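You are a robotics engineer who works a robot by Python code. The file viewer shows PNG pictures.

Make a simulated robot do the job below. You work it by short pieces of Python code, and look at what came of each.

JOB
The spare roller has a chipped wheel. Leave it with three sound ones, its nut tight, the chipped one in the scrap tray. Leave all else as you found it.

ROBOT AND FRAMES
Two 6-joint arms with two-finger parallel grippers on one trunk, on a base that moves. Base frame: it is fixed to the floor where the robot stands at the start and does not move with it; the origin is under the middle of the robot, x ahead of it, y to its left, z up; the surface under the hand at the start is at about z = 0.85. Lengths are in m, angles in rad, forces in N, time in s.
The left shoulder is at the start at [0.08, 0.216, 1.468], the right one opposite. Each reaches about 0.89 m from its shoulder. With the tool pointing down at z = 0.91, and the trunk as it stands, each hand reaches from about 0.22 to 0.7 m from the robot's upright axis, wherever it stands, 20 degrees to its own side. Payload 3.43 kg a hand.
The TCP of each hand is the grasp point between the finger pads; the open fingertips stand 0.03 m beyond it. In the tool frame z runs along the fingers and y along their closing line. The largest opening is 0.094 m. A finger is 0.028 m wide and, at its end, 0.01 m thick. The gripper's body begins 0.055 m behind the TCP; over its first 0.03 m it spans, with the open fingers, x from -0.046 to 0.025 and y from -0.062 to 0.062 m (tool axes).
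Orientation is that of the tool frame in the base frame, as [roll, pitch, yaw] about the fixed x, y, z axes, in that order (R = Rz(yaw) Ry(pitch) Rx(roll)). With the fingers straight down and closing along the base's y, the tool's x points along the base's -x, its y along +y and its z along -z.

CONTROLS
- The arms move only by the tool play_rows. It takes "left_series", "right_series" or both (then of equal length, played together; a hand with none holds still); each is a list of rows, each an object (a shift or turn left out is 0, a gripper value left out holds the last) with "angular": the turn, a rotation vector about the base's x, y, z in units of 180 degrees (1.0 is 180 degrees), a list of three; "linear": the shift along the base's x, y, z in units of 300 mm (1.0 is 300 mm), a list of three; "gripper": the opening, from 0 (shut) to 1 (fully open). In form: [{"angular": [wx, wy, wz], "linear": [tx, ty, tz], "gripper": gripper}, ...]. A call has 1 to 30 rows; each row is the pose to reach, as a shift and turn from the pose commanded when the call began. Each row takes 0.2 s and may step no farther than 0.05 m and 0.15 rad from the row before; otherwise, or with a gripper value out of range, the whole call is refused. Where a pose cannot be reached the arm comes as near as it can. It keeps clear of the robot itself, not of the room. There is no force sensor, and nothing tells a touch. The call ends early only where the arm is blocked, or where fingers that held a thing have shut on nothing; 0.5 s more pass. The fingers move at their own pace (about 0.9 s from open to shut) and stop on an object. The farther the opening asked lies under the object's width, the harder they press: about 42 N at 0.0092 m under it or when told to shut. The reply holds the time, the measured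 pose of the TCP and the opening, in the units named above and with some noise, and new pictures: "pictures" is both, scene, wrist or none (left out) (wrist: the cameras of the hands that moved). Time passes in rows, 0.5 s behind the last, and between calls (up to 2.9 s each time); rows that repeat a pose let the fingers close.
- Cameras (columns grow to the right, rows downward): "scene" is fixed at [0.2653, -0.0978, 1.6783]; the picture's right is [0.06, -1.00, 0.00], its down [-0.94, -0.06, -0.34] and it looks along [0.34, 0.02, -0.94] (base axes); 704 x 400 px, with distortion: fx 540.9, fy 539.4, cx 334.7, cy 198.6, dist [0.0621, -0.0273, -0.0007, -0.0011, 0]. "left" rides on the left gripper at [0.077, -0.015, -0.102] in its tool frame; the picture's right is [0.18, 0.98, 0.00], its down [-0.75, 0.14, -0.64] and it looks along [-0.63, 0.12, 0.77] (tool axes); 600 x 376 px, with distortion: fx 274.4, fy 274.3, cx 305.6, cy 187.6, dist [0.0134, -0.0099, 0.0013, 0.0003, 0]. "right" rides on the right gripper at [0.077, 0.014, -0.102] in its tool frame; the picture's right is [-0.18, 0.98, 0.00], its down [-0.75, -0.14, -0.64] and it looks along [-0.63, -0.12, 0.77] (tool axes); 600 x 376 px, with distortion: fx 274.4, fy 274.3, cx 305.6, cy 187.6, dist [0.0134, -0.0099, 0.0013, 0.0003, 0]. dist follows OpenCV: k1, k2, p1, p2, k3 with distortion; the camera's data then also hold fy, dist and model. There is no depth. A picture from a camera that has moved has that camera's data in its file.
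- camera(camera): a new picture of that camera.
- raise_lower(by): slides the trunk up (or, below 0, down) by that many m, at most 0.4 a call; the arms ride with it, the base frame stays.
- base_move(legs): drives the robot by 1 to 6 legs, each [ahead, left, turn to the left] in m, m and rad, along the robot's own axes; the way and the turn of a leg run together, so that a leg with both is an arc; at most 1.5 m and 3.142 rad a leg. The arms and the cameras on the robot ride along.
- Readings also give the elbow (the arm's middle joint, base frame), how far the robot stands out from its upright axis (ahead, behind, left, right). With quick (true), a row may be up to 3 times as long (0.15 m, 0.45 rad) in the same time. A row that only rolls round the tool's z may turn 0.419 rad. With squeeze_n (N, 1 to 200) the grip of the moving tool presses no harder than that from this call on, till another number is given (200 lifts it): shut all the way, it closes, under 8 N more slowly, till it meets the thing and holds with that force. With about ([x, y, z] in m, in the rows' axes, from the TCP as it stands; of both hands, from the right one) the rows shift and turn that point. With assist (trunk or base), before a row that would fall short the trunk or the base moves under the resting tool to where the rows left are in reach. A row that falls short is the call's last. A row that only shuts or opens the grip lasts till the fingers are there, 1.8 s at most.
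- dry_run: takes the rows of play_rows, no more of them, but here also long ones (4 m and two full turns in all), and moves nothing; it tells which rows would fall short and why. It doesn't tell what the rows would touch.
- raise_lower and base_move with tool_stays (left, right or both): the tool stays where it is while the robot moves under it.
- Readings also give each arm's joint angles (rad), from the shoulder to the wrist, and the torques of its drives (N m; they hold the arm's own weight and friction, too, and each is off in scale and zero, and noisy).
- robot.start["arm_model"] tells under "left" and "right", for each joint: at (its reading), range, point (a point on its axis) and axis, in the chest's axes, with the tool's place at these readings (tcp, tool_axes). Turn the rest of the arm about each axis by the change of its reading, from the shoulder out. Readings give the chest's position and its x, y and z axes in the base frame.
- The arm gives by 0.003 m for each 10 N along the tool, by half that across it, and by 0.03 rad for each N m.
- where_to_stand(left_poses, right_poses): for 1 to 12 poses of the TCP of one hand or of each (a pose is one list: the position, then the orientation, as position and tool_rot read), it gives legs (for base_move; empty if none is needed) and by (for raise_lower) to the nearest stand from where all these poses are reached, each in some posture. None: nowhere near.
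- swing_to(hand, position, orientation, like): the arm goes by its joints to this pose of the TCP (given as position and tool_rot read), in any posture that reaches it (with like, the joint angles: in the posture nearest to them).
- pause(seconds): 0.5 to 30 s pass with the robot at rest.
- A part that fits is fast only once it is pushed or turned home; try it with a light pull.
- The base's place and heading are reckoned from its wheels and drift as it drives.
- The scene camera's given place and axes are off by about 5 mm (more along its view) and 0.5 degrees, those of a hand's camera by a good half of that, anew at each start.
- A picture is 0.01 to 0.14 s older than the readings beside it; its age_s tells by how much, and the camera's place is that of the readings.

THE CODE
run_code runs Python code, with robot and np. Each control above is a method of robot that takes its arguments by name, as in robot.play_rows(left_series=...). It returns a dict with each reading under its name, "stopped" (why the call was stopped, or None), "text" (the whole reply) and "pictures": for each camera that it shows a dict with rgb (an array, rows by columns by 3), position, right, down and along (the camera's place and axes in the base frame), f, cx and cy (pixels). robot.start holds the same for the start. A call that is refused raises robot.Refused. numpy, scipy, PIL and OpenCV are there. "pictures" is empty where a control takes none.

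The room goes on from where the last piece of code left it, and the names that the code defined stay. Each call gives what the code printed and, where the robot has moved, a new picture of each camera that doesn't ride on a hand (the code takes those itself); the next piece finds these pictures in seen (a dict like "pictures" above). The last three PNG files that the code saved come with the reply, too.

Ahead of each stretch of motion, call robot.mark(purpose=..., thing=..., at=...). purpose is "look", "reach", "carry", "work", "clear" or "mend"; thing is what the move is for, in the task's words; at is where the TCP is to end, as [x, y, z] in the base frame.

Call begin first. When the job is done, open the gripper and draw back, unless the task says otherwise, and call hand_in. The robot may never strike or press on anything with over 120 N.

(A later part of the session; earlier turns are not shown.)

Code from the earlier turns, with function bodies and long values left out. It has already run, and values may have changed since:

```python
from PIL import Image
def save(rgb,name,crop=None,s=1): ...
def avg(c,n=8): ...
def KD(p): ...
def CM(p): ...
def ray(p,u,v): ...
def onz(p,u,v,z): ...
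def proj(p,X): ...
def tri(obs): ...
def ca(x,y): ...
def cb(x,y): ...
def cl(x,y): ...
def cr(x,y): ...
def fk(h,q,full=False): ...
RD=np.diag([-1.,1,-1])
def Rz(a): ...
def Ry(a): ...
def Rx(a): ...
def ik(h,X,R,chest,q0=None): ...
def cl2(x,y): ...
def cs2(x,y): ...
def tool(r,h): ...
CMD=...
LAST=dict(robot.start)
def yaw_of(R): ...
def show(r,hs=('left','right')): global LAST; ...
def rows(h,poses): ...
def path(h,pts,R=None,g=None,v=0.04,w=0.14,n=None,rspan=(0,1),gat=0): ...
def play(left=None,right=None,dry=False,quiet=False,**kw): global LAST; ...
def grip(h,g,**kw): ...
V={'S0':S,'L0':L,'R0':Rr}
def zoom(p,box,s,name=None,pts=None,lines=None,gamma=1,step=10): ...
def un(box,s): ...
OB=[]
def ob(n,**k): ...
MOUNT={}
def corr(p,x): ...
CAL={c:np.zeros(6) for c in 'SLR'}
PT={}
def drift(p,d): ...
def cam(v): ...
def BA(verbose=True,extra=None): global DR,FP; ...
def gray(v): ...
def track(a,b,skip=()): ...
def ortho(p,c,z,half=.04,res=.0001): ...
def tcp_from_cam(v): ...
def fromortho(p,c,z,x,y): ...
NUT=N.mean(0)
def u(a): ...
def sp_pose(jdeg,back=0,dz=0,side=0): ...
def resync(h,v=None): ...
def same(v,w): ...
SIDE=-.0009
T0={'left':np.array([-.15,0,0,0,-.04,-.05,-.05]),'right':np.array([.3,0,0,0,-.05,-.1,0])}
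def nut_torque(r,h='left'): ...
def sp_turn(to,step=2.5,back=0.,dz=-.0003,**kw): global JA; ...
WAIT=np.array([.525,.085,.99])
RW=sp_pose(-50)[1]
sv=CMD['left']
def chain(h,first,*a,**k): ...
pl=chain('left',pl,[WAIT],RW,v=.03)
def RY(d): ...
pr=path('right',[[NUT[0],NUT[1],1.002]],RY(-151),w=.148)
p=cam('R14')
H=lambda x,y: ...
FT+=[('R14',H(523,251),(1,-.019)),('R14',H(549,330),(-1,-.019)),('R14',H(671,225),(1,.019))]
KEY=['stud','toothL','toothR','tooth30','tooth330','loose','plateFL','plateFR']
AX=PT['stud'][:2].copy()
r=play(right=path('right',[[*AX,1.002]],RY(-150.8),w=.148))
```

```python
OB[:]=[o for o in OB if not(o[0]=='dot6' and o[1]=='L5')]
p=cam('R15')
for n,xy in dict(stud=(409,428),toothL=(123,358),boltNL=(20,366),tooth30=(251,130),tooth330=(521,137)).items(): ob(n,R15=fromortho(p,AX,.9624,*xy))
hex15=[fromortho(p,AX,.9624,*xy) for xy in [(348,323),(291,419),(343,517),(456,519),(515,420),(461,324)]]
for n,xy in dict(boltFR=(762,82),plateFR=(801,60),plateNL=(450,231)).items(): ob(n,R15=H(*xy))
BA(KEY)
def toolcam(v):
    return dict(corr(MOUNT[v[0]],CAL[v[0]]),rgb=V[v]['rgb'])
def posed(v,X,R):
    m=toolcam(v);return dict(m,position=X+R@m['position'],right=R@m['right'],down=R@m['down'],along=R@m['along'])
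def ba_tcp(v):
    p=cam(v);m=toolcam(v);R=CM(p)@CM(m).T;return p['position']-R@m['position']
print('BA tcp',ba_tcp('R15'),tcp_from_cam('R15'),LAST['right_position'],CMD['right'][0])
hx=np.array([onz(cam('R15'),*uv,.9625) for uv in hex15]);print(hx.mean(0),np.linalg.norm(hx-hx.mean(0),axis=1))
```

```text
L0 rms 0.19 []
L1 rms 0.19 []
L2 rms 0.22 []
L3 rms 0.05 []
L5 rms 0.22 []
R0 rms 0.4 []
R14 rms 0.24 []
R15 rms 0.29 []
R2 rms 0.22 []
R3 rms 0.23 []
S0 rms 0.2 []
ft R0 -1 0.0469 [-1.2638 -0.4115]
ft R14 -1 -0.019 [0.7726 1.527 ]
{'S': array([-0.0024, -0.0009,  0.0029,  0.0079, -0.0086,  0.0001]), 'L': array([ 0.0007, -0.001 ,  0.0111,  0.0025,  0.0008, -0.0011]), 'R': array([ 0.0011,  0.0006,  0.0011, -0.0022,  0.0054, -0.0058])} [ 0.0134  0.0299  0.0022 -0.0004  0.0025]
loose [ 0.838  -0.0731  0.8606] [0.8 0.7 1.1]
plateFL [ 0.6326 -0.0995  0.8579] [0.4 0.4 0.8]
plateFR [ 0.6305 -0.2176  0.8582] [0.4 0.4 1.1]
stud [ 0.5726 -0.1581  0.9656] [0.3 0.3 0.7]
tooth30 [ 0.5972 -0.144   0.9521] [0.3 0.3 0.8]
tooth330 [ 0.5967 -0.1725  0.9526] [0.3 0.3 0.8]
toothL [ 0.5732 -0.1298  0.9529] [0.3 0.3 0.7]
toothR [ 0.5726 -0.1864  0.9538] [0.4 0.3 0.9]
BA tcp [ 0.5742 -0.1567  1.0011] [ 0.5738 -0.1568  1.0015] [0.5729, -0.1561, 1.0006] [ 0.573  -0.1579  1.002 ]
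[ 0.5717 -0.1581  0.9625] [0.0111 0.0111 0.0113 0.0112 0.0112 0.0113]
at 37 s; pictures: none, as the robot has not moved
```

```python
CMD['right'][0]=ba_tcp('R15');AX=PT['stud'][:2].copy()
ZN=.9845
r=play(right=path('right',[[*AX,ZN]],g=.34,v=.008))
V['R16']=avg('right',4)
robot.mark(purpose='work',thing='nut (unscrew by hand)',at=[*AX,.998])
r=grip('right',0.0,squeeze_n=16)
V['R17']=avg('right',4)
BOX=(245,90,365,210)
def pair(vs,name='a.png',box=None,s=6,gamma=.7):
    ims=[zoom(V[v],box or BOX,s,gamma=gamma) for v in vs];im=Image.new('RGB',(sum(i.width for i in ims),ims[0].height))
    for k,i in enumerate(ims): im.paste(i,(k*i.width,0))
    im.save(name)
pair(['R16','R17'])
```

```text
t 37.9 stopped None chest [0.2342, 0.0009, 1.4929]
right [ 0.572  -0.1579  0.9858] err mm [-0.6  0.2  1.3] yaw -150.78 rot err deg [0.1  0.12 0.02] gap 0.0318 
  q [-0.218, -0.243, 0.0, 2.114, 0.002, -1.869, 2.852] tau [0.68, 2.76, -1.0, 5.5, -0.24, -0.36, -0.06]
t 39.0 stopped None chest [0.2341, 0.0006, 1.4928]
right [ 0.5719 -0.158   0.9858] err mm [-0.7  0.1  1.3] yaw -150.89 rot err deg [ 0.    0.07 -0.09] gap 0.0187 
  q [-0.22, -0.243, 0.0, 2.114, 0.0, -1.871, 2.854] tau [-0.03, 3.61, -0.98, 5.67, -0.05, 0.17, 0.0]
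at 39 s; pictures: scene, a.png
```

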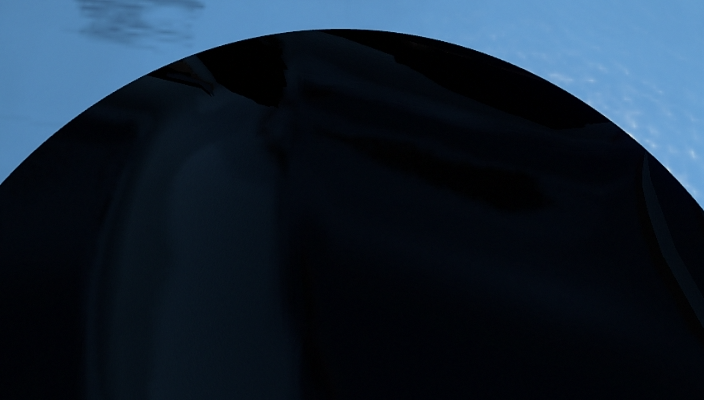

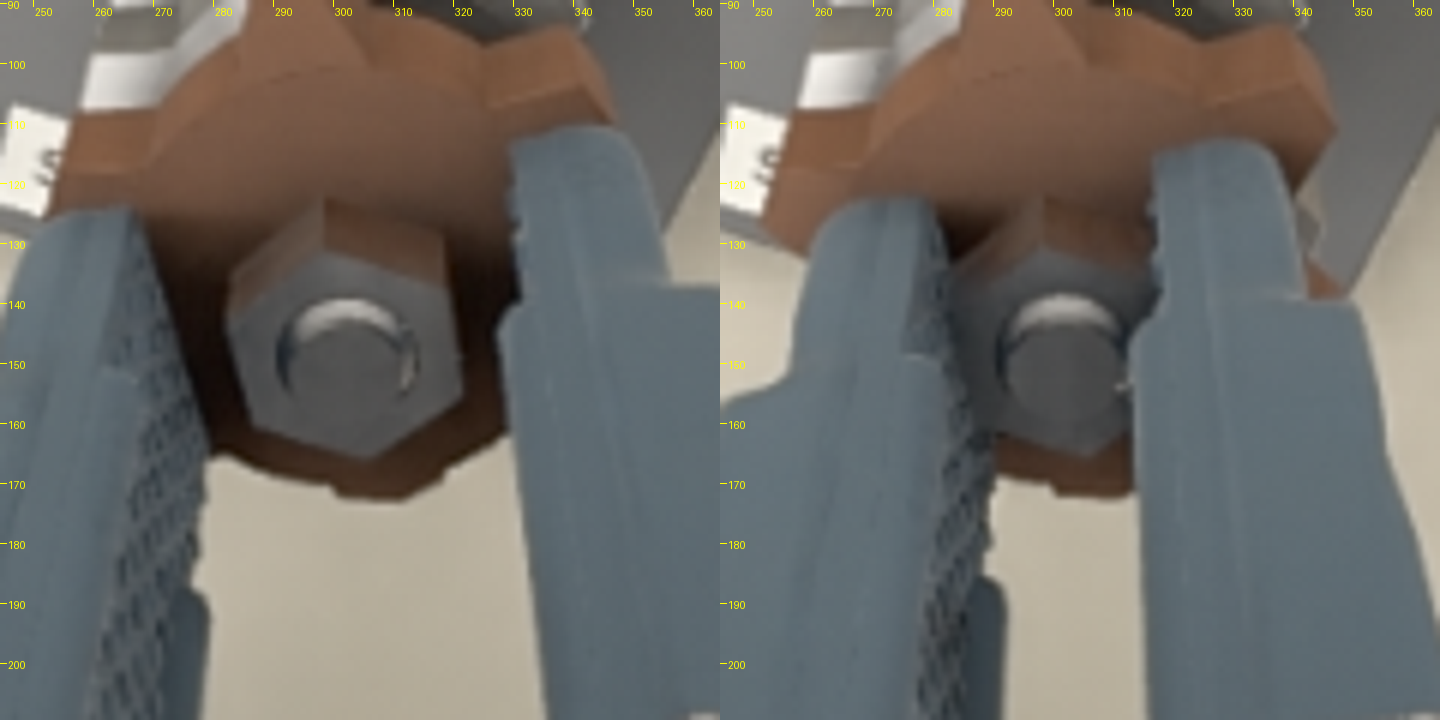

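```python
YAW=-150.8
def spin_rows(y0,y1,z0,z1,g=None,step=23.2):
    n=int(np.ceil(abs(y1-y0)/step))
    return [(np.array([*AX,z]),RY(a),g) for a,z in zip(np.linspace(y0,y1,n+1)[1:],np.linspace(z0,z1,n+1)[1:])]
pr=[(np.array([*AX,.9865]),RY(YAW+5),None)]+spin_rows(YAW+5,YAW+300,.9865,.988)
try:
    r=play(right=pr);YAW+=300
    V['R18']=avg('right',4);pair(['R17','R18'])
except robot.Refused as e: print(e)
```

```text
t 42.5 stopped None chest [0.2347, 0.0003, 1.4927]
right [ 0.5701 -0.1583  0.9877] err mm [-2.5 -0.2 -0.3] yaw 149.52 rot err deg [0.34 0.06 0.32] gap 0.018 
  q [-0.216, -0.243, 0.0, 2.119, 0.005, -1.874, -2.391] tau [1.92, 5.06, -0.99, 7.54, -1.1, -0.08, -0.06]
at 42 s; pictures: scene, a.png
```

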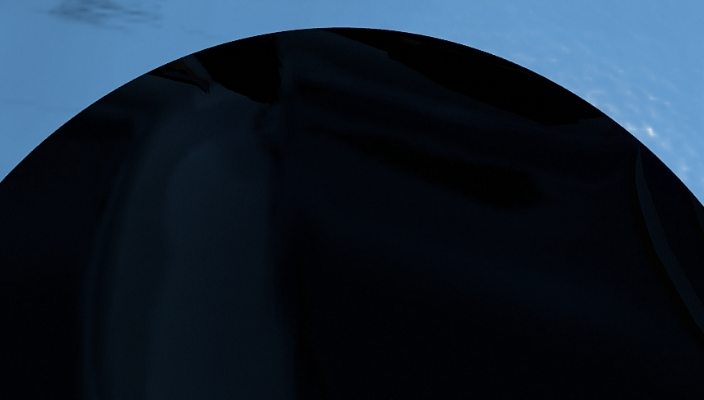

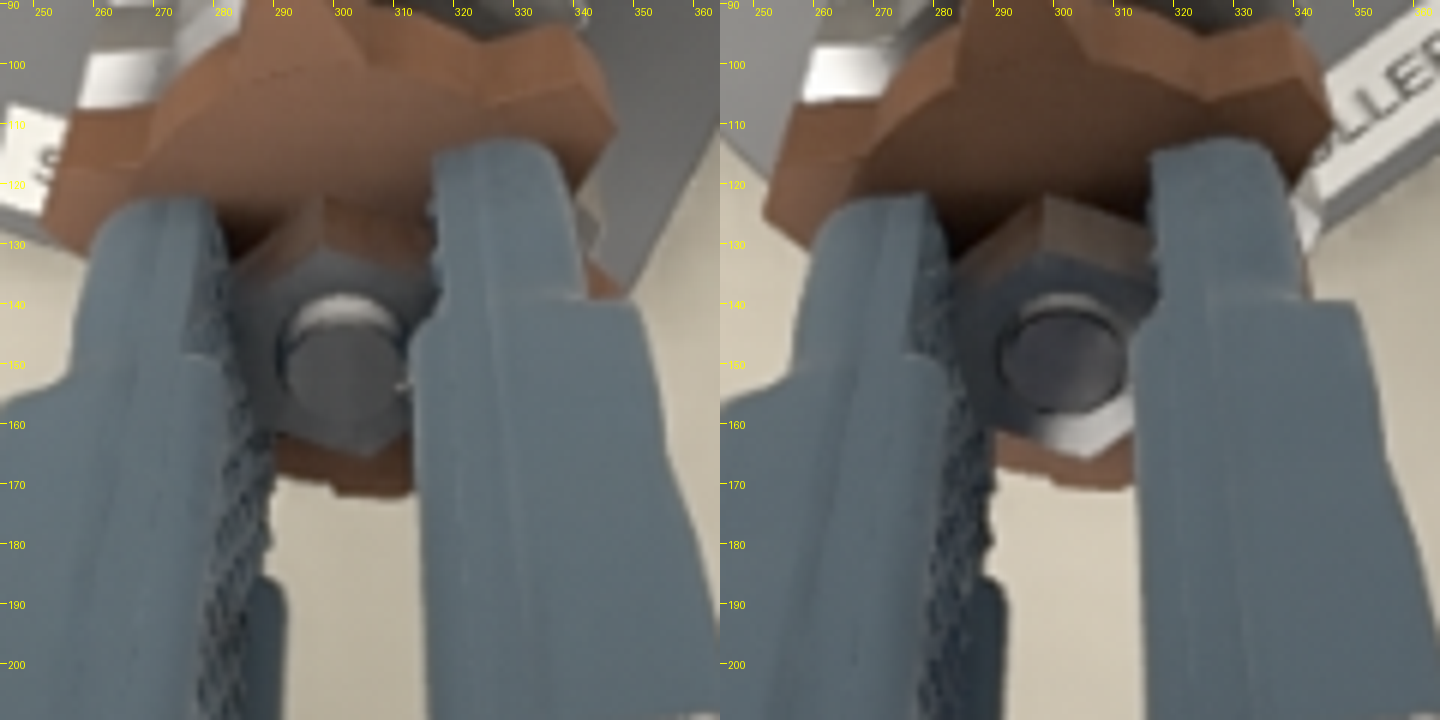

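```python
U=un(BOX[:2],6)
hx=[U(*xy) for xy in [(324,250),(226,322),(253,425),(366,460),(464,396),(447,283)]]
tc=toolcam('R16')
for z in (.017,.019,.020,.021):
    q=np.array([onz(tc,*uv,z) for uv in hx]);print(z,q.mean(0),np.linalg.norm(q-q.mean(0),axis=1).mean())
print('bottom corner',[onz(tc,*U(323,196),z) for z in (.028,.029,.03)])
for v in ('R16','R17','R18'): print(v,tcp_from_cam(v))
def force(r,h='right'):
    q=r[h+'_joint angles'];X,R,ax,pt=fk(h,q,True);c=X+R@[0,0,.025]
    idx=[0,4,5,6];Jm=np.array([np.r_[np.cross(ax[i],c-pt[i])[:2],ax[i][2]] for i in idx]);w=np.array([.3,.1,.1,.05])
    return np.linalg.lstsq(Jm/w[:,None],(np.array(r[h+'_joint torques'])-T0[h])[idx]/w,rcond=None)[0]
print(force(LAST), fk('right',LAST['right_joint angles'])[0]+LAST['chest position'])
zoom(V['R16'],(270,115,335,180),14,'a.png',gamma=.6,pts=hx)
```

```text
0.017 [0.003  0.0006 0.017 ] 0.010620259253458207
0.019 [0.0018 0.0004 0.019 ] 0.010799455105104772
0.02 [0.0012 0.0002 0.02  ] 0.010889053030928056
0.021 [0.0006 0.0001 0.021 ] 0.010978650956751336
bottom corner [array([0.0126, 0.0002, 0.028 ]), array([0.0121, 0.0001, 0.029 ]), array([0.0116, 0.    , 0.03  ])]
R16 [ 0.5719 -0.1581  0.9857]
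R17 [ 0.5718 -0.1582  0.9857]
R18 [ 0.5728 -0.1574  0.9865]
[ 1.1794 -4.9269  0.0536] [ 0.5712 -0.1579  0.9874]
at 42 s; pictures: a.png
```

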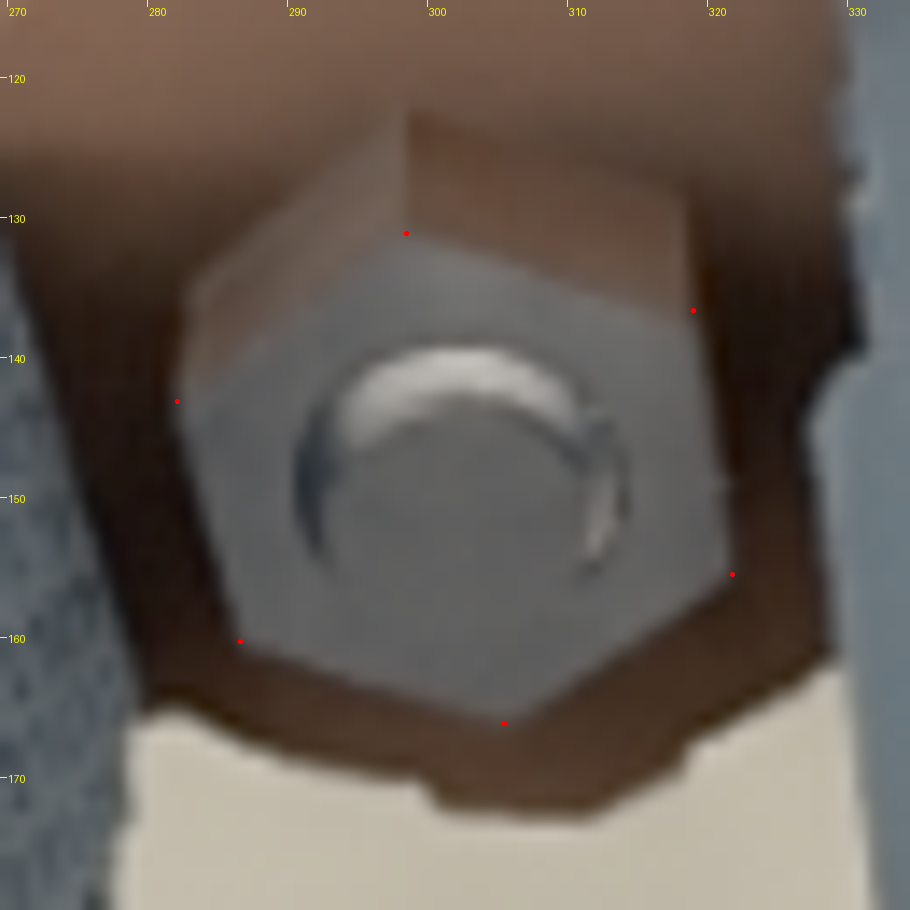

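```python
AX=np.array([.5731,-.1574]);NUT[:2]=AX
TURNED=330.0;Y0=-150.8;Y1=149.2;PITCH=.00175
def unscrew(extra=0.):
    global TURNED
    z0=.9864+PITCH*TURNED/360;z1=z0+PITCH*300/360+extra
    X,R=CMD['right']
    pr=[(X,R,.34)]+spin_rows(Y1,Y0,X[2],z0)
    pr+=[(pr[-1][0],pr[-1][1],0.)]+spin_rows(Y0,Y1,z0,z1)
    r=play(right=pr);TURNED+=300;print(TURNED,force(r));return r
r=unscrew();V['R19']=avg('right',4)
if not r['stopped'] and abs(r['right_finger_gap']-.0183)<.001:
    r=unscrew();V['R20']=avg('right',4)
pair(['R18','R19','R20'],box=(265,95,345,190))
```

```text
t 50.2 stopped None chest [0.2334, -0.0, 1.4934]
right [ 0.5707 -0.1577  0.9883] err mm [-2.4 -0.3 -1.2] yaw 149.69 rot err deg [-0.07  0.17  0.49] gap 0.018 
  q [-0.222, -0.236, 0.0, 2.117, 0.0, -1.885, -2.389] tau [0.97, 6.71, -1.11, 6.85, -0.21, 0.45, -0.05]
630.0 [ 2.5651 -0.5044  0.0424]
t 58.0 stopped None chest [0.234, 0.0001, 1.4931]
right [ 0.5715 -0.1576  0.9909] err mm [-1.6 -0.2 -0. ] yaw 149.29 rot err deg [0.22 0.07 0.09] gap 0.018 
  q [-0.22, -0.239, 0.0, 2.126, 0.003, -1.887, -2.384] tau [1.33, 6.39, -1.25, 7.29, -0.74, 0.24, -0.08]
930.0 [ 2.1873 -2.9887  0.0762]
at 58 s; pictures: scene, a.png
```

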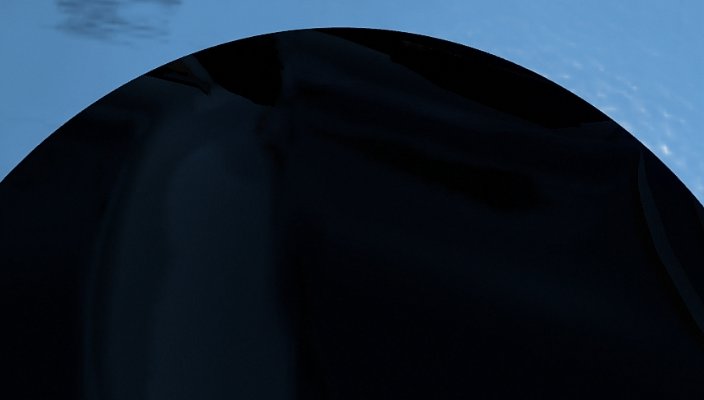

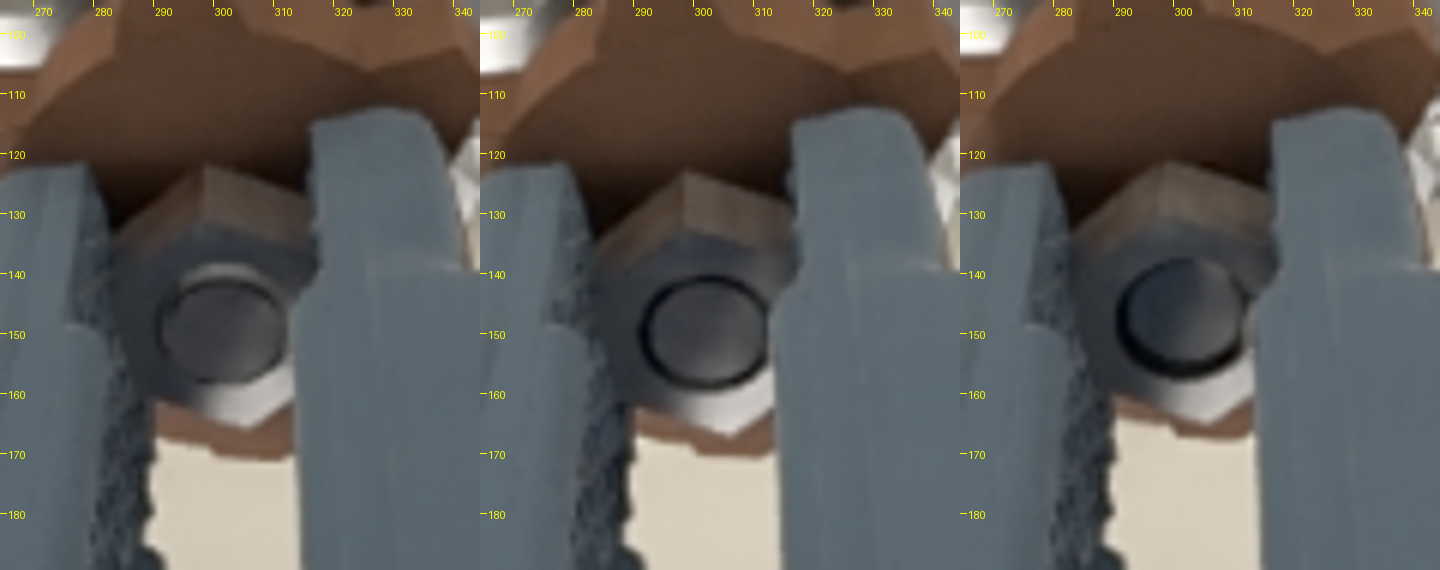

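```python
def fz(r):
    F=force(r);q=r['right_joint angles'];t=r['right_joint torques'];X,R,ax,pt=fk('right',q,True);c=X+R@[0,0,.025]
    g={1:5.4+14*(q[1]+.24),3:6.5};out=[]
    for i in (1,3):
        j=np.cross(ax[i],c-pt[i]);out.append((t[i]-g[i]-j[:2]@F[:2])/j[2])
    return np.round(out,1)
print(fz(LAST))
r=unscrew(.002);print('pull',fz(r));V['R21']=avg('right',4);vs=['R20','R21']
if not r['stopped'] and fz(r).mean()>4:
    r=unscrew(.002);print('pull',fz(r));V['R22']=avg('right',4);vs.append('R22')
pair(vs,box=(265,85,345,190))
```

```text
[0.7 1.7]
t 65.9 stopped None chest [0.2345, -0.0003, 1.4931]
right [ 0.5709 -0.1571  0.9959] err mm [-2.2  0.3  1.5] yaw 149.35 rot err deg [-0.15 -0.18  0.15] gap 0.018 
  q [-0.225, -0.239, 0.0, 2.138, -0.002, -1.899, -2.384] tau [0.65, 5.32, -1.13, 6.6, 0.0, -0.16, 0.0]
1230.0 [-0.2596 -0.0358 -0.0059]
pull [0.2 0.5]
at 66 s; pictures: scene, a.png
```

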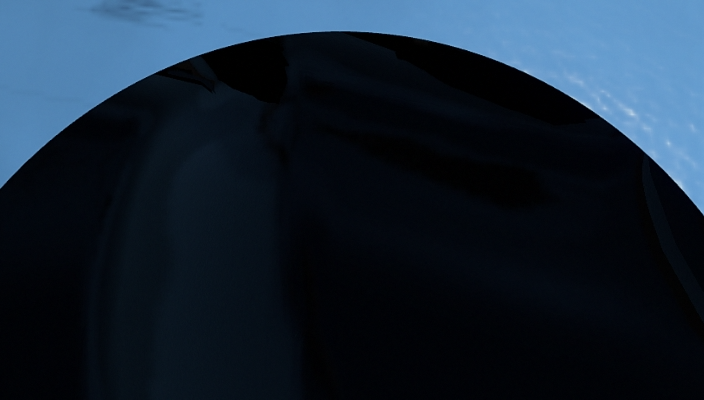

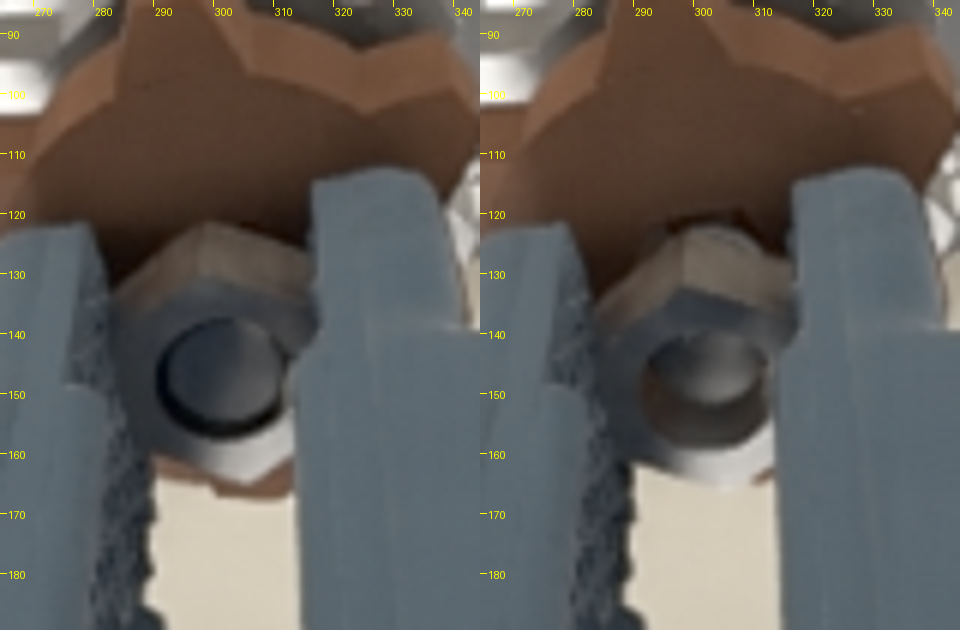

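```python
PARK=np.array([.655,-.275,.8815])
robot.mark(purpose='carry',thing='nut (aside on the bench)',at=PARK.tolist())
r=play(right=path('right',[[*AX,1.010]],v=.007));print(force(r),fz(r))
V['R22']=avg('right',4)
if not r['stopped'] and r['right_finger_gap']>.017:
    r=play(right=path('right',[[.61,-.215,1.003],[.65,-.27,.95],PARK+[0,0,.008]],RY(75),v=.03))
    V['R23']=avg('right',4);print(force(r))
    save(V['R23']['rgb'],'b.png',s=2)
pair(['R22','R23'],box=(250,65,355,190))
```

```text
t 67.0 stopped None chest [0.2345, -0.0004, 1.4931]
right [ 0.5712 -0.1567  1.0094] err mm [-1.9  0.7 -0.6] yaw 149.35 rot err deg [-0.09 -0.08  0.15] gap 0.018 
  q [-0.225, -0.229, 0.0, 2.18, -0.002, -1.95, -2.384] tau [0.31, 5.58, -1.1, 6.43, -0.05, -0.19, 0.01]
[-0.3848 -0.0723 -0.0101] [ 0.9 -0. ]
t 69.9 stopped None chest [0.2343, -0.0004, 1.4931]
right [ 0.6514 -0.2755  0.8879] err mm [-3.6 -0.5 -1.6] yaw 74.69 rot err deg [-0.06  0.23 -0.31] gap 0.018 
  q [0.175, -0.03, 0.0, 1.606, -0.002, -1.58, -1.48] tau [0.45, 9.41, -0.94, 6.79, -0.01, -0.1, 0.03]
[ 0.0129  0.0719 -0.0339]
at 70 s; pictures: scene, b.png, a.png
```

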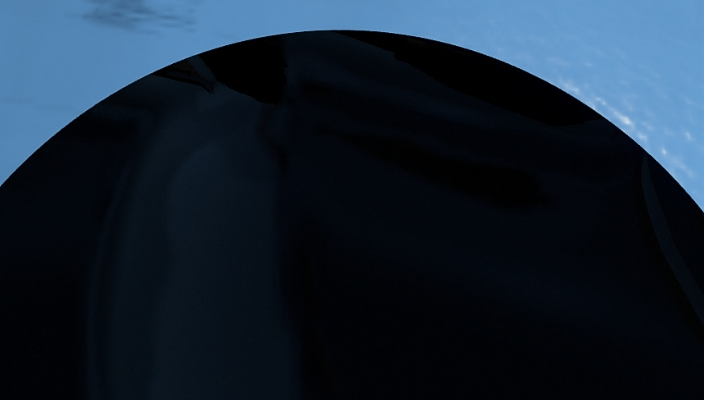

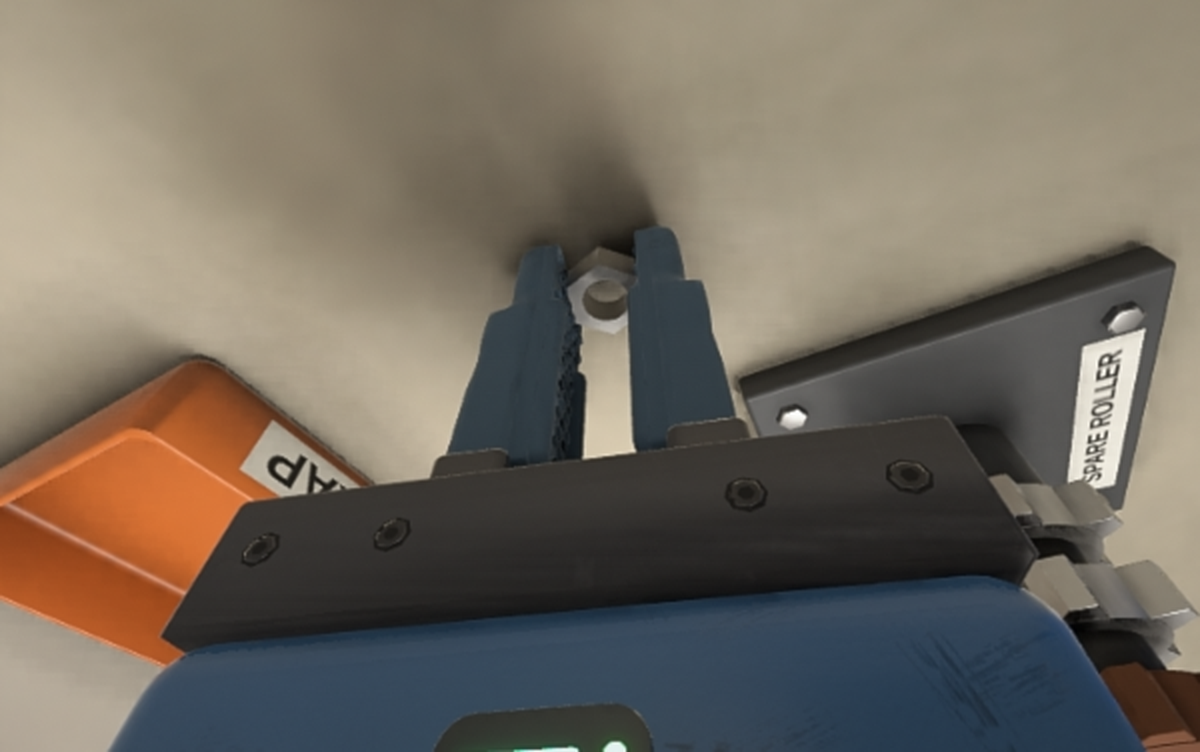

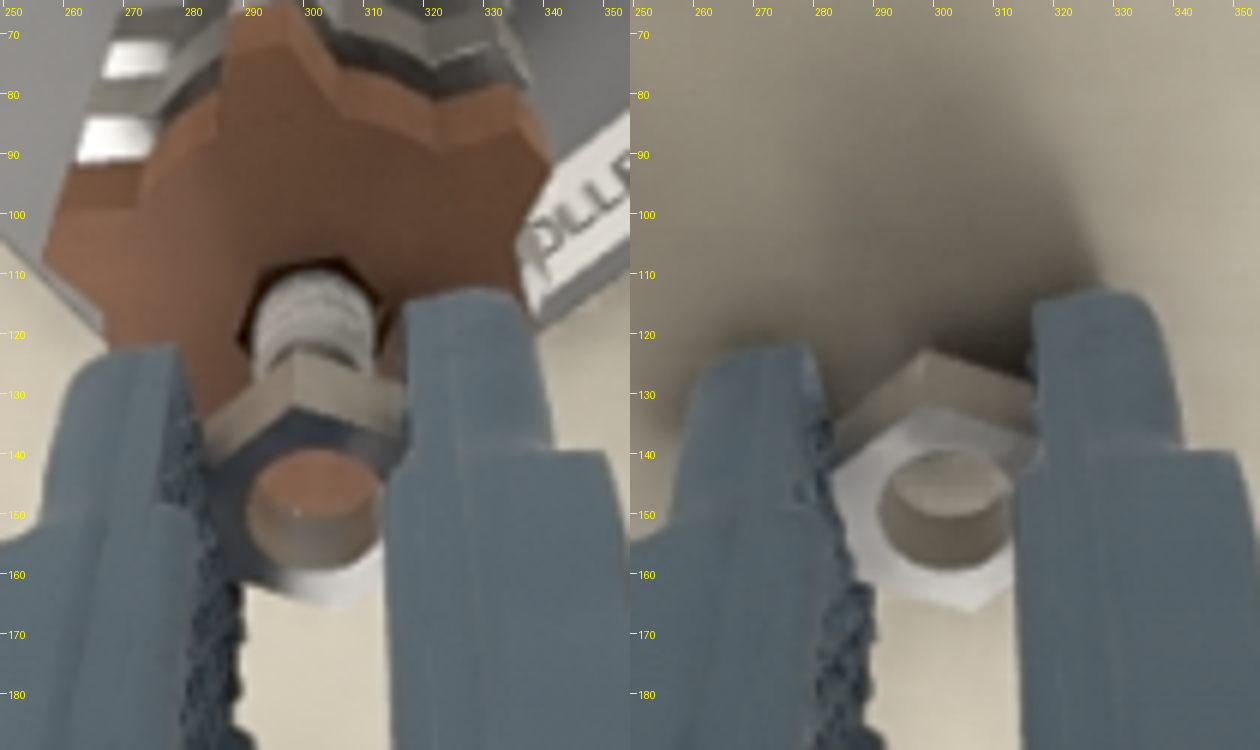

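```python
PARK[2]=.8822
r=play(right=path('right',[PARK],v=.004));print(force(r),tcp_from_cam('R23'))
V['R24']=avg('right',4);pair(['R23','R24'],box=(250,65,355,190))
print(onz(toolcam('R24'),*H(793,418),0.015))
```

```text
t 70.5 stopped None chest [0.2346, 0.0002, 1.4944]
right [ 0.6524 -0.2772  0.8833] err mm [-2.6 -2.2  1.1] yaw 74.8 rot err deg [-0.06  0.23 -0.2 ] gap 0.018 
  q [0.176, -0.03, 0.0, 1.585, -0.002, -1.559, -1.482] tau [0.43, 9.27, -1.02, 6.99, -0.08, -0.09, -0.03]
[ 0.0085 -0.1986  0.0274] [ 0.6529 -0.2758  0.8881]
[-0.0458  0.0479  0.015 ]
at 71 s; pictures: scene, a.png
```

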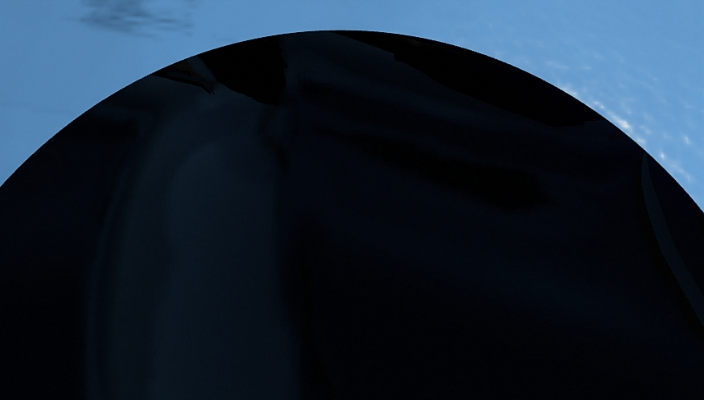

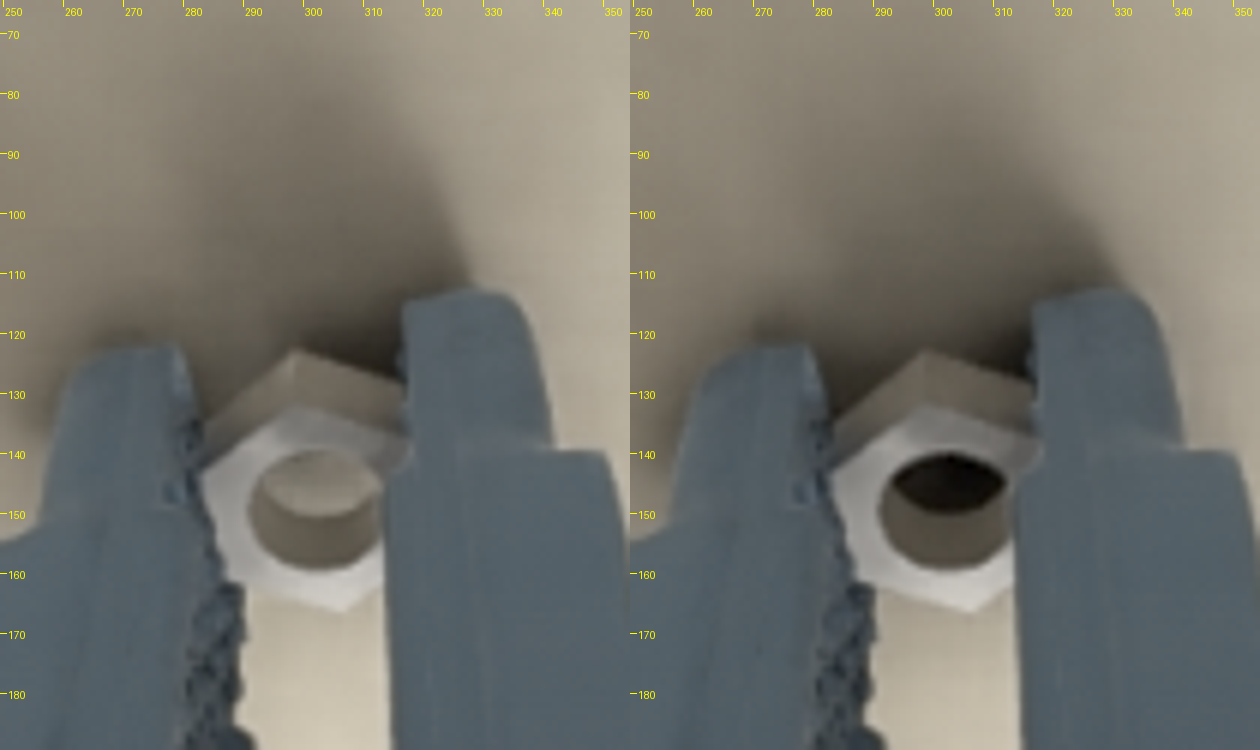

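```python
PARK[2]=.8802
r=play(right=[(PARK,RY(75),None),(PARK,RY(75),.4)]);print(force(r))
V['R25']=avg('right',4)
ZW=.976
robot.mark(purpose='reach',thing='chipped wheel',at=[*AX,ZW])
pr=path('right',[PARK+[0,0,.04],[.635,-.25,.99],[.59,-.18,1.012],[*AX,1.005]],RY(-.8),g=.8,v=.035,rspan=(.15,1),gat=.15)
r=play(right=pr)
V['R26']=avg('right',4);pair(['R24','R25'],box=(250,65,355,190));save(V['R26']['rgb'],'b.png',s=2);zoom(V['R26'],(245,50,365,180),8,'c.png',gamma=.7)
```

```text
t 71.4 stopped None chest [0.2347, 0.0003, 1.4944]
right [ 0.6512 -0.2771  0.8796] err mm [-3.8 -2.1 -0.6] yaw 74.8 rot err deg [-0.06  0.23 -0.2 ] gap 0.0375 
  q [0.176, -0.03, 0.0, 1.58, -0.002, -1.552, -1.482] tau [0.27, 9.15, -1.15, 6.91, -0.12, -0.09, -0.04]
[-0.001  -0.252   0.0421]
t 74.7 stopped None chest [0.2345, 0.0003, 1.4944]
right [ 0.5714 -0.1586  1.0032] err mm [-1.7 -1.2 -1.8] yaw -0.95 rot err deg [ 0.15  0.06 -0.15] gap 0.0757 
  q [-0.218, -0.23, 0.0, 2.161, 0.002, -1.929, 0.236] tau [-0.26, 5.48, -0.84, 6.47, 0.02, -0.02, 0.09]
at 75 s; pictures: scene, a.png, b.png, c.png
```

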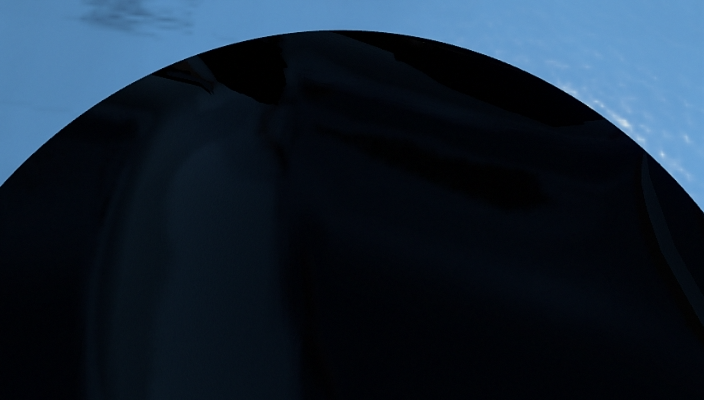

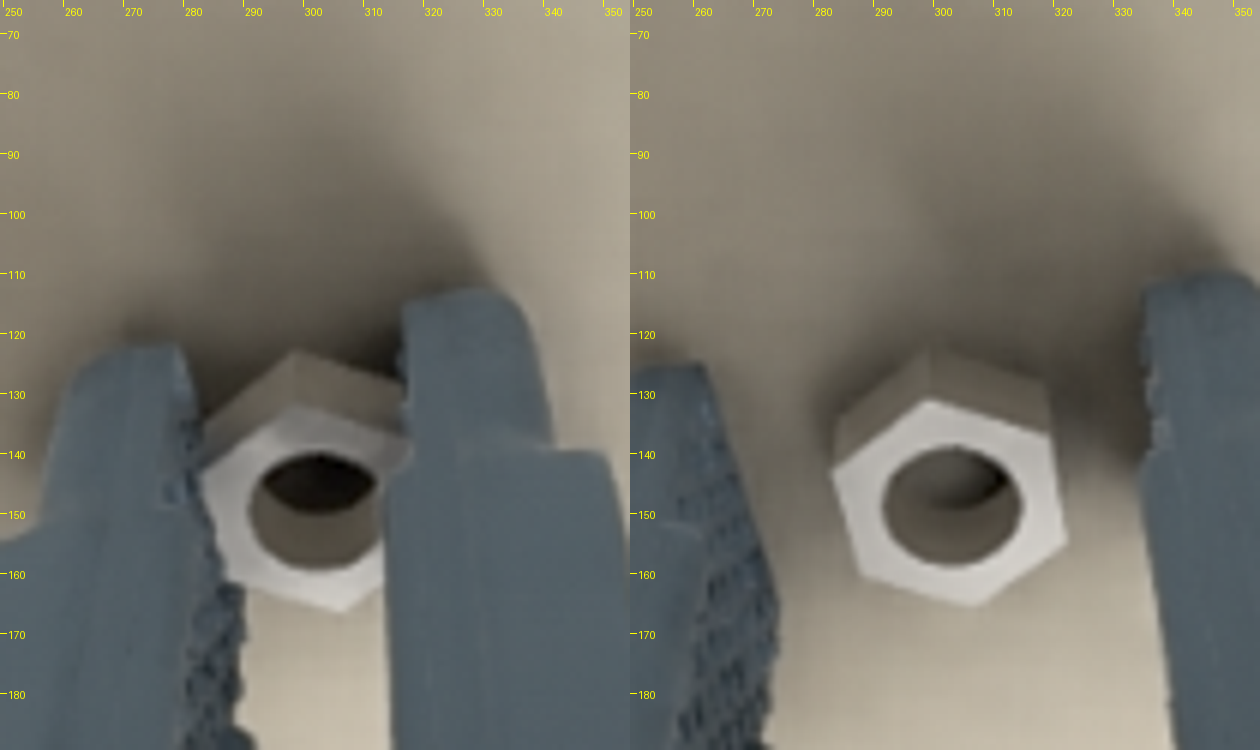

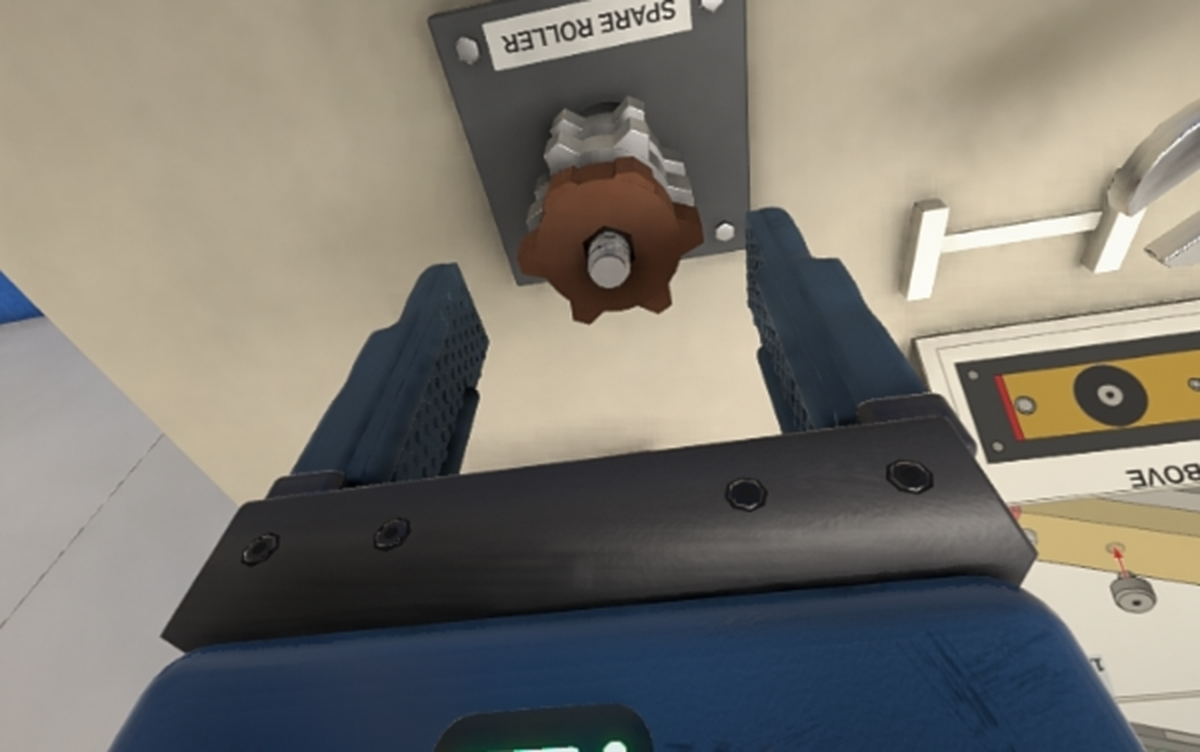

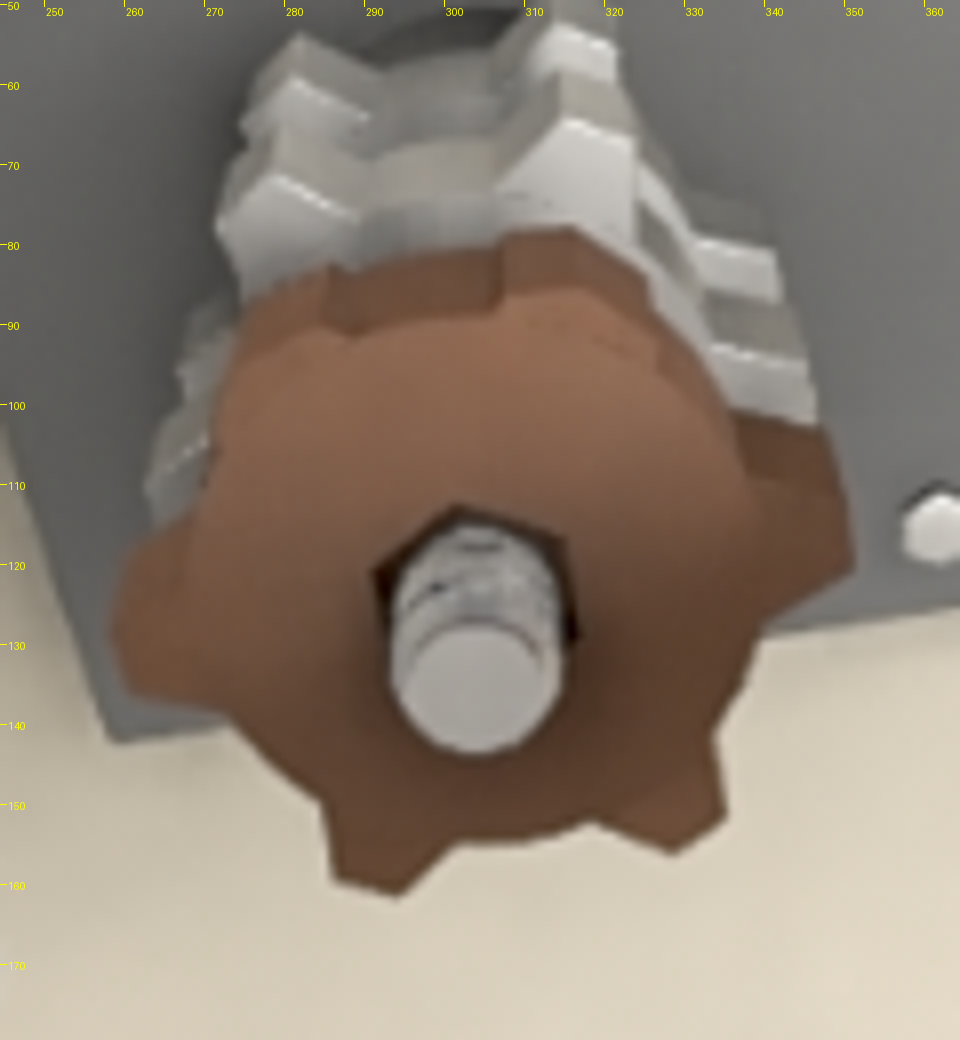

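```python
U=un((245,50),8);tc=toolcam('R26')
q=np.array([onz(tc,*U(*xy),.0485) for xy in [(370,570),(581,640),(456,503),(564,538)]]);print(q,q[:2].mean(0))
q2=np.array([onz(tc,*U(*xy),.0485) for xy in [(110,628),(856,568),(128,696),(843,500),(333,880),(398,899),(673,857),(728,818)]]);print(q2,q2[:4].mean(0))
off=CMD['right'][1]@np.r_[q[:2].mean(0)[:2],0];print(off)
WX=np.array([*AX,ZW])+np.clip(off,-.002,.002)
r=play(right=path('right',[WX],v=.012));print(force(r),fz(r))
V['R27']=avg('right',4)
r=grip('right',0.,squeeze_n=20);print(force(r),fz(r))
V['R28']=avg('right',4);pair(['R27','R28'],box=(235,85,375,210),s=6)
```

```text
[[ 0.0043 -0.0064  0.0485]
 [-0.0042  0.0081  0.0485]
 [ 0.0084  0.0009  0.0485]
 [ 0.0043  0.0082  0.0485]] [0.0001 0.0009 0.0485]
[[ 0.0031 -0.0267  0.0485]
 [-0.0019  0.0291  0.0485]
 [-0.0027 -0.027   0.0485]
 [ 0.0036  0.0285  0.0485]
 [-0.0222 -0.0152  0.0485]
 [-0.025  -0.0103  0.0485]
 [-0.0249  0.0126  0.0485]
 [-0.022   0.0174  0.0485]] [0.0005 0.001  0.0485]
[-0.0001  0.0009  0.    ]
t 75.9 stopped None chest [0.2346, 0.0003, 1.4944]
right [ 0.5736 -0.1572  0.9755] err mm [ 0.6 -0.7 -0.5] yaw -0.84 rot err deg [ 0.21  0.05 -0.04] gap 0.0757 
  q [-0.218, -0.243, 0.0, 2.082, 0.003, -1.838, 0.234] tau [0.19, 4.45, -1.06, 7.08, -0.06, -0.05, -0.01]
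[0.2123 0.0468 0.0119] [-3.9  1.7]
t 77.9 stopped None chest [0.2344, 0.0003, 1.4944]
right [ 0.5733 -0.1572  0.9752] err mm [ 0.3 -0.7 -0.8] yaw -0.84 rot err deg [ 0.15  0.17 -0.04] gap 0.0567 
  q [-0.22, -0.243, 0.0, 2.08, 0.002, -1.838, 0.236] tau [0.32, 4.8, -1.02, 6.74, -0.06, -0.01, 0.01]
[ 0.3891  0.0526 -0.01  ] [-2.9  0.5]
at 78 s; pictures: scene, a.png
```

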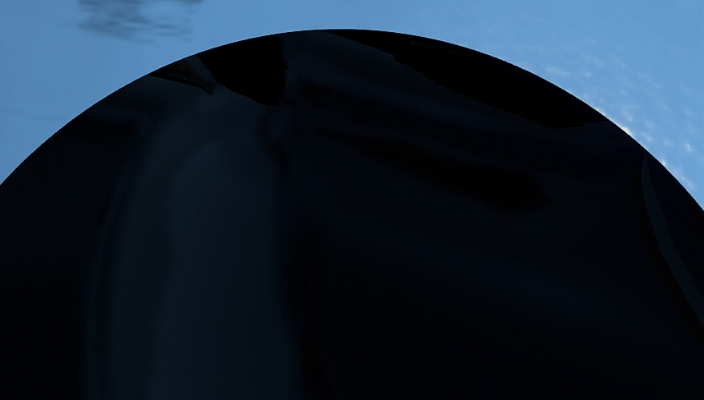

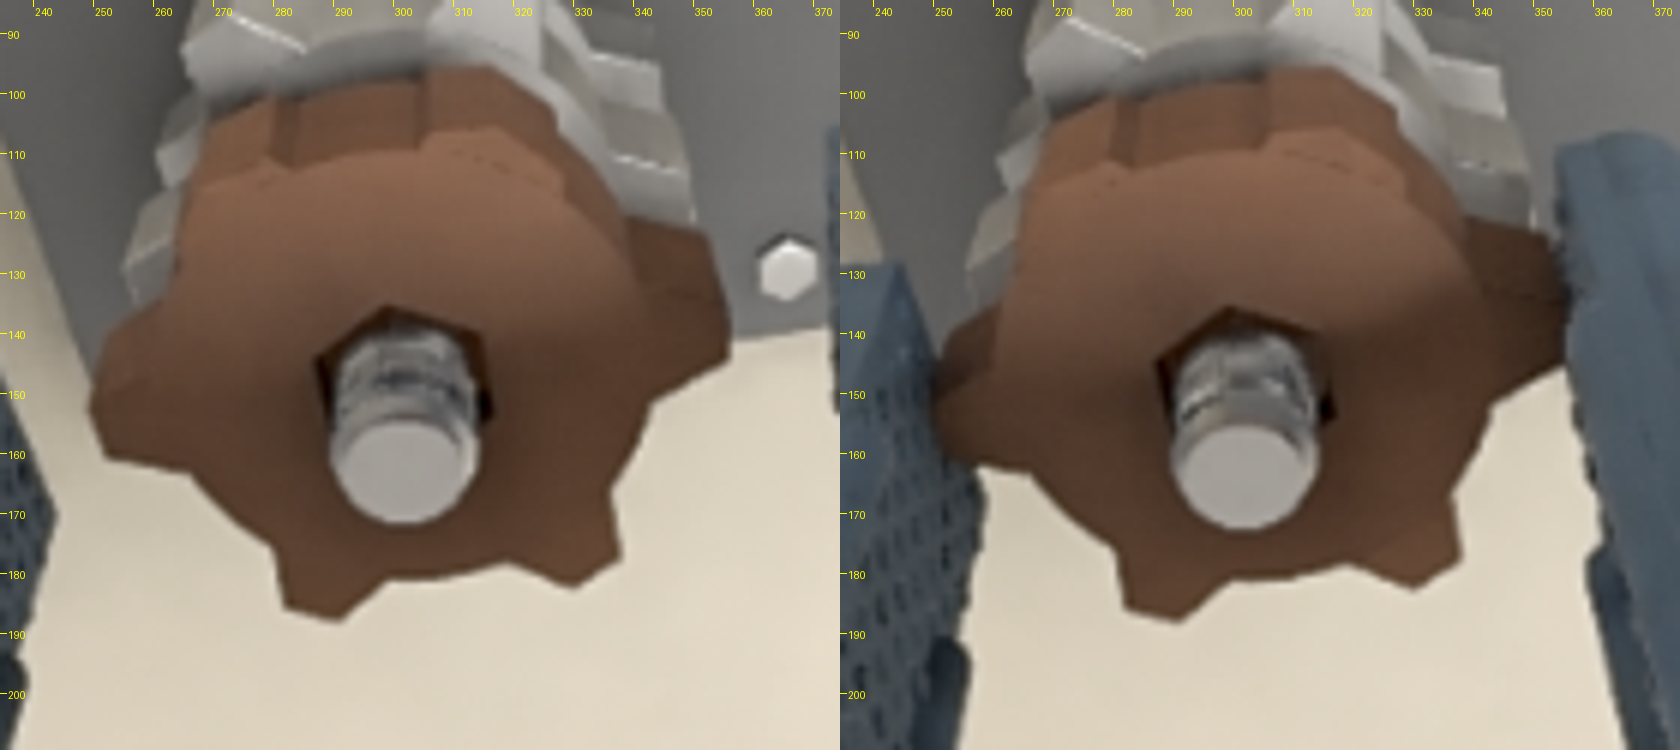

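```python
s0=cam('S0')
print('tray rim',tri([(s0,481,83),(cam('R2'),*H(690,347)),(cam('R23'),*H(135,428))]),tri([(s0,398,82),(cam('R3'),*H(186,97)),(cam('R2'),*H(955,305))]))
for z in (.885,): print([onz(s0,a,b,z) for a,b in [(398,17),(476,17),(481,83),(398,82)]])
robot.mark(purpose='carry',thing='chipped wheel to the scrap tray',at=[.84,-.235,.886])
r=play(right=path('right',[[*WX[:2],1.017]],v=.009));print(force(r),fz(r))
V['R29']=avg('right',4);pair(['R28','R29'],box=(235,45,375,210),s=6)
```

```text
tray rim (array([ 0.7849, -0.3031,  0.8804]), [0.0007, 0.001, 0.0004]) (array([ 0.782 , -0.1641,  0.8771]), [0.0004, 0.0015, 0.0013])
[array([ 0.9087, -0.1592,  0.885 ]), array([ 0.916 , -0.2955,  0.885 ]), array([ 0.7826, -0.3016,  0.885 ]), array([ 0.7766, -0.163 ,  0.885 ])]
t 79.7 stopped None chest [0.2348, 0.0002, 1.4944]
right [ 0.5731 -0.1582  1.0179] err mm [ 0.1 -1.7  0.9] yaw -0.84 rot err deg [ 0.15  0.17 -0.04] gap 0.0567 
  q [-0.218, -0.22, 0.0, 2.196, 0.002, -1.976, 0.234] tau [0.6, 5.32, -1.03, 7.02, -0.09, -0.17, 0.0]
[-0.227 -0.381 -0.003] [-0.8  1.8]
at 80 s; pictures: scene, a.png
```

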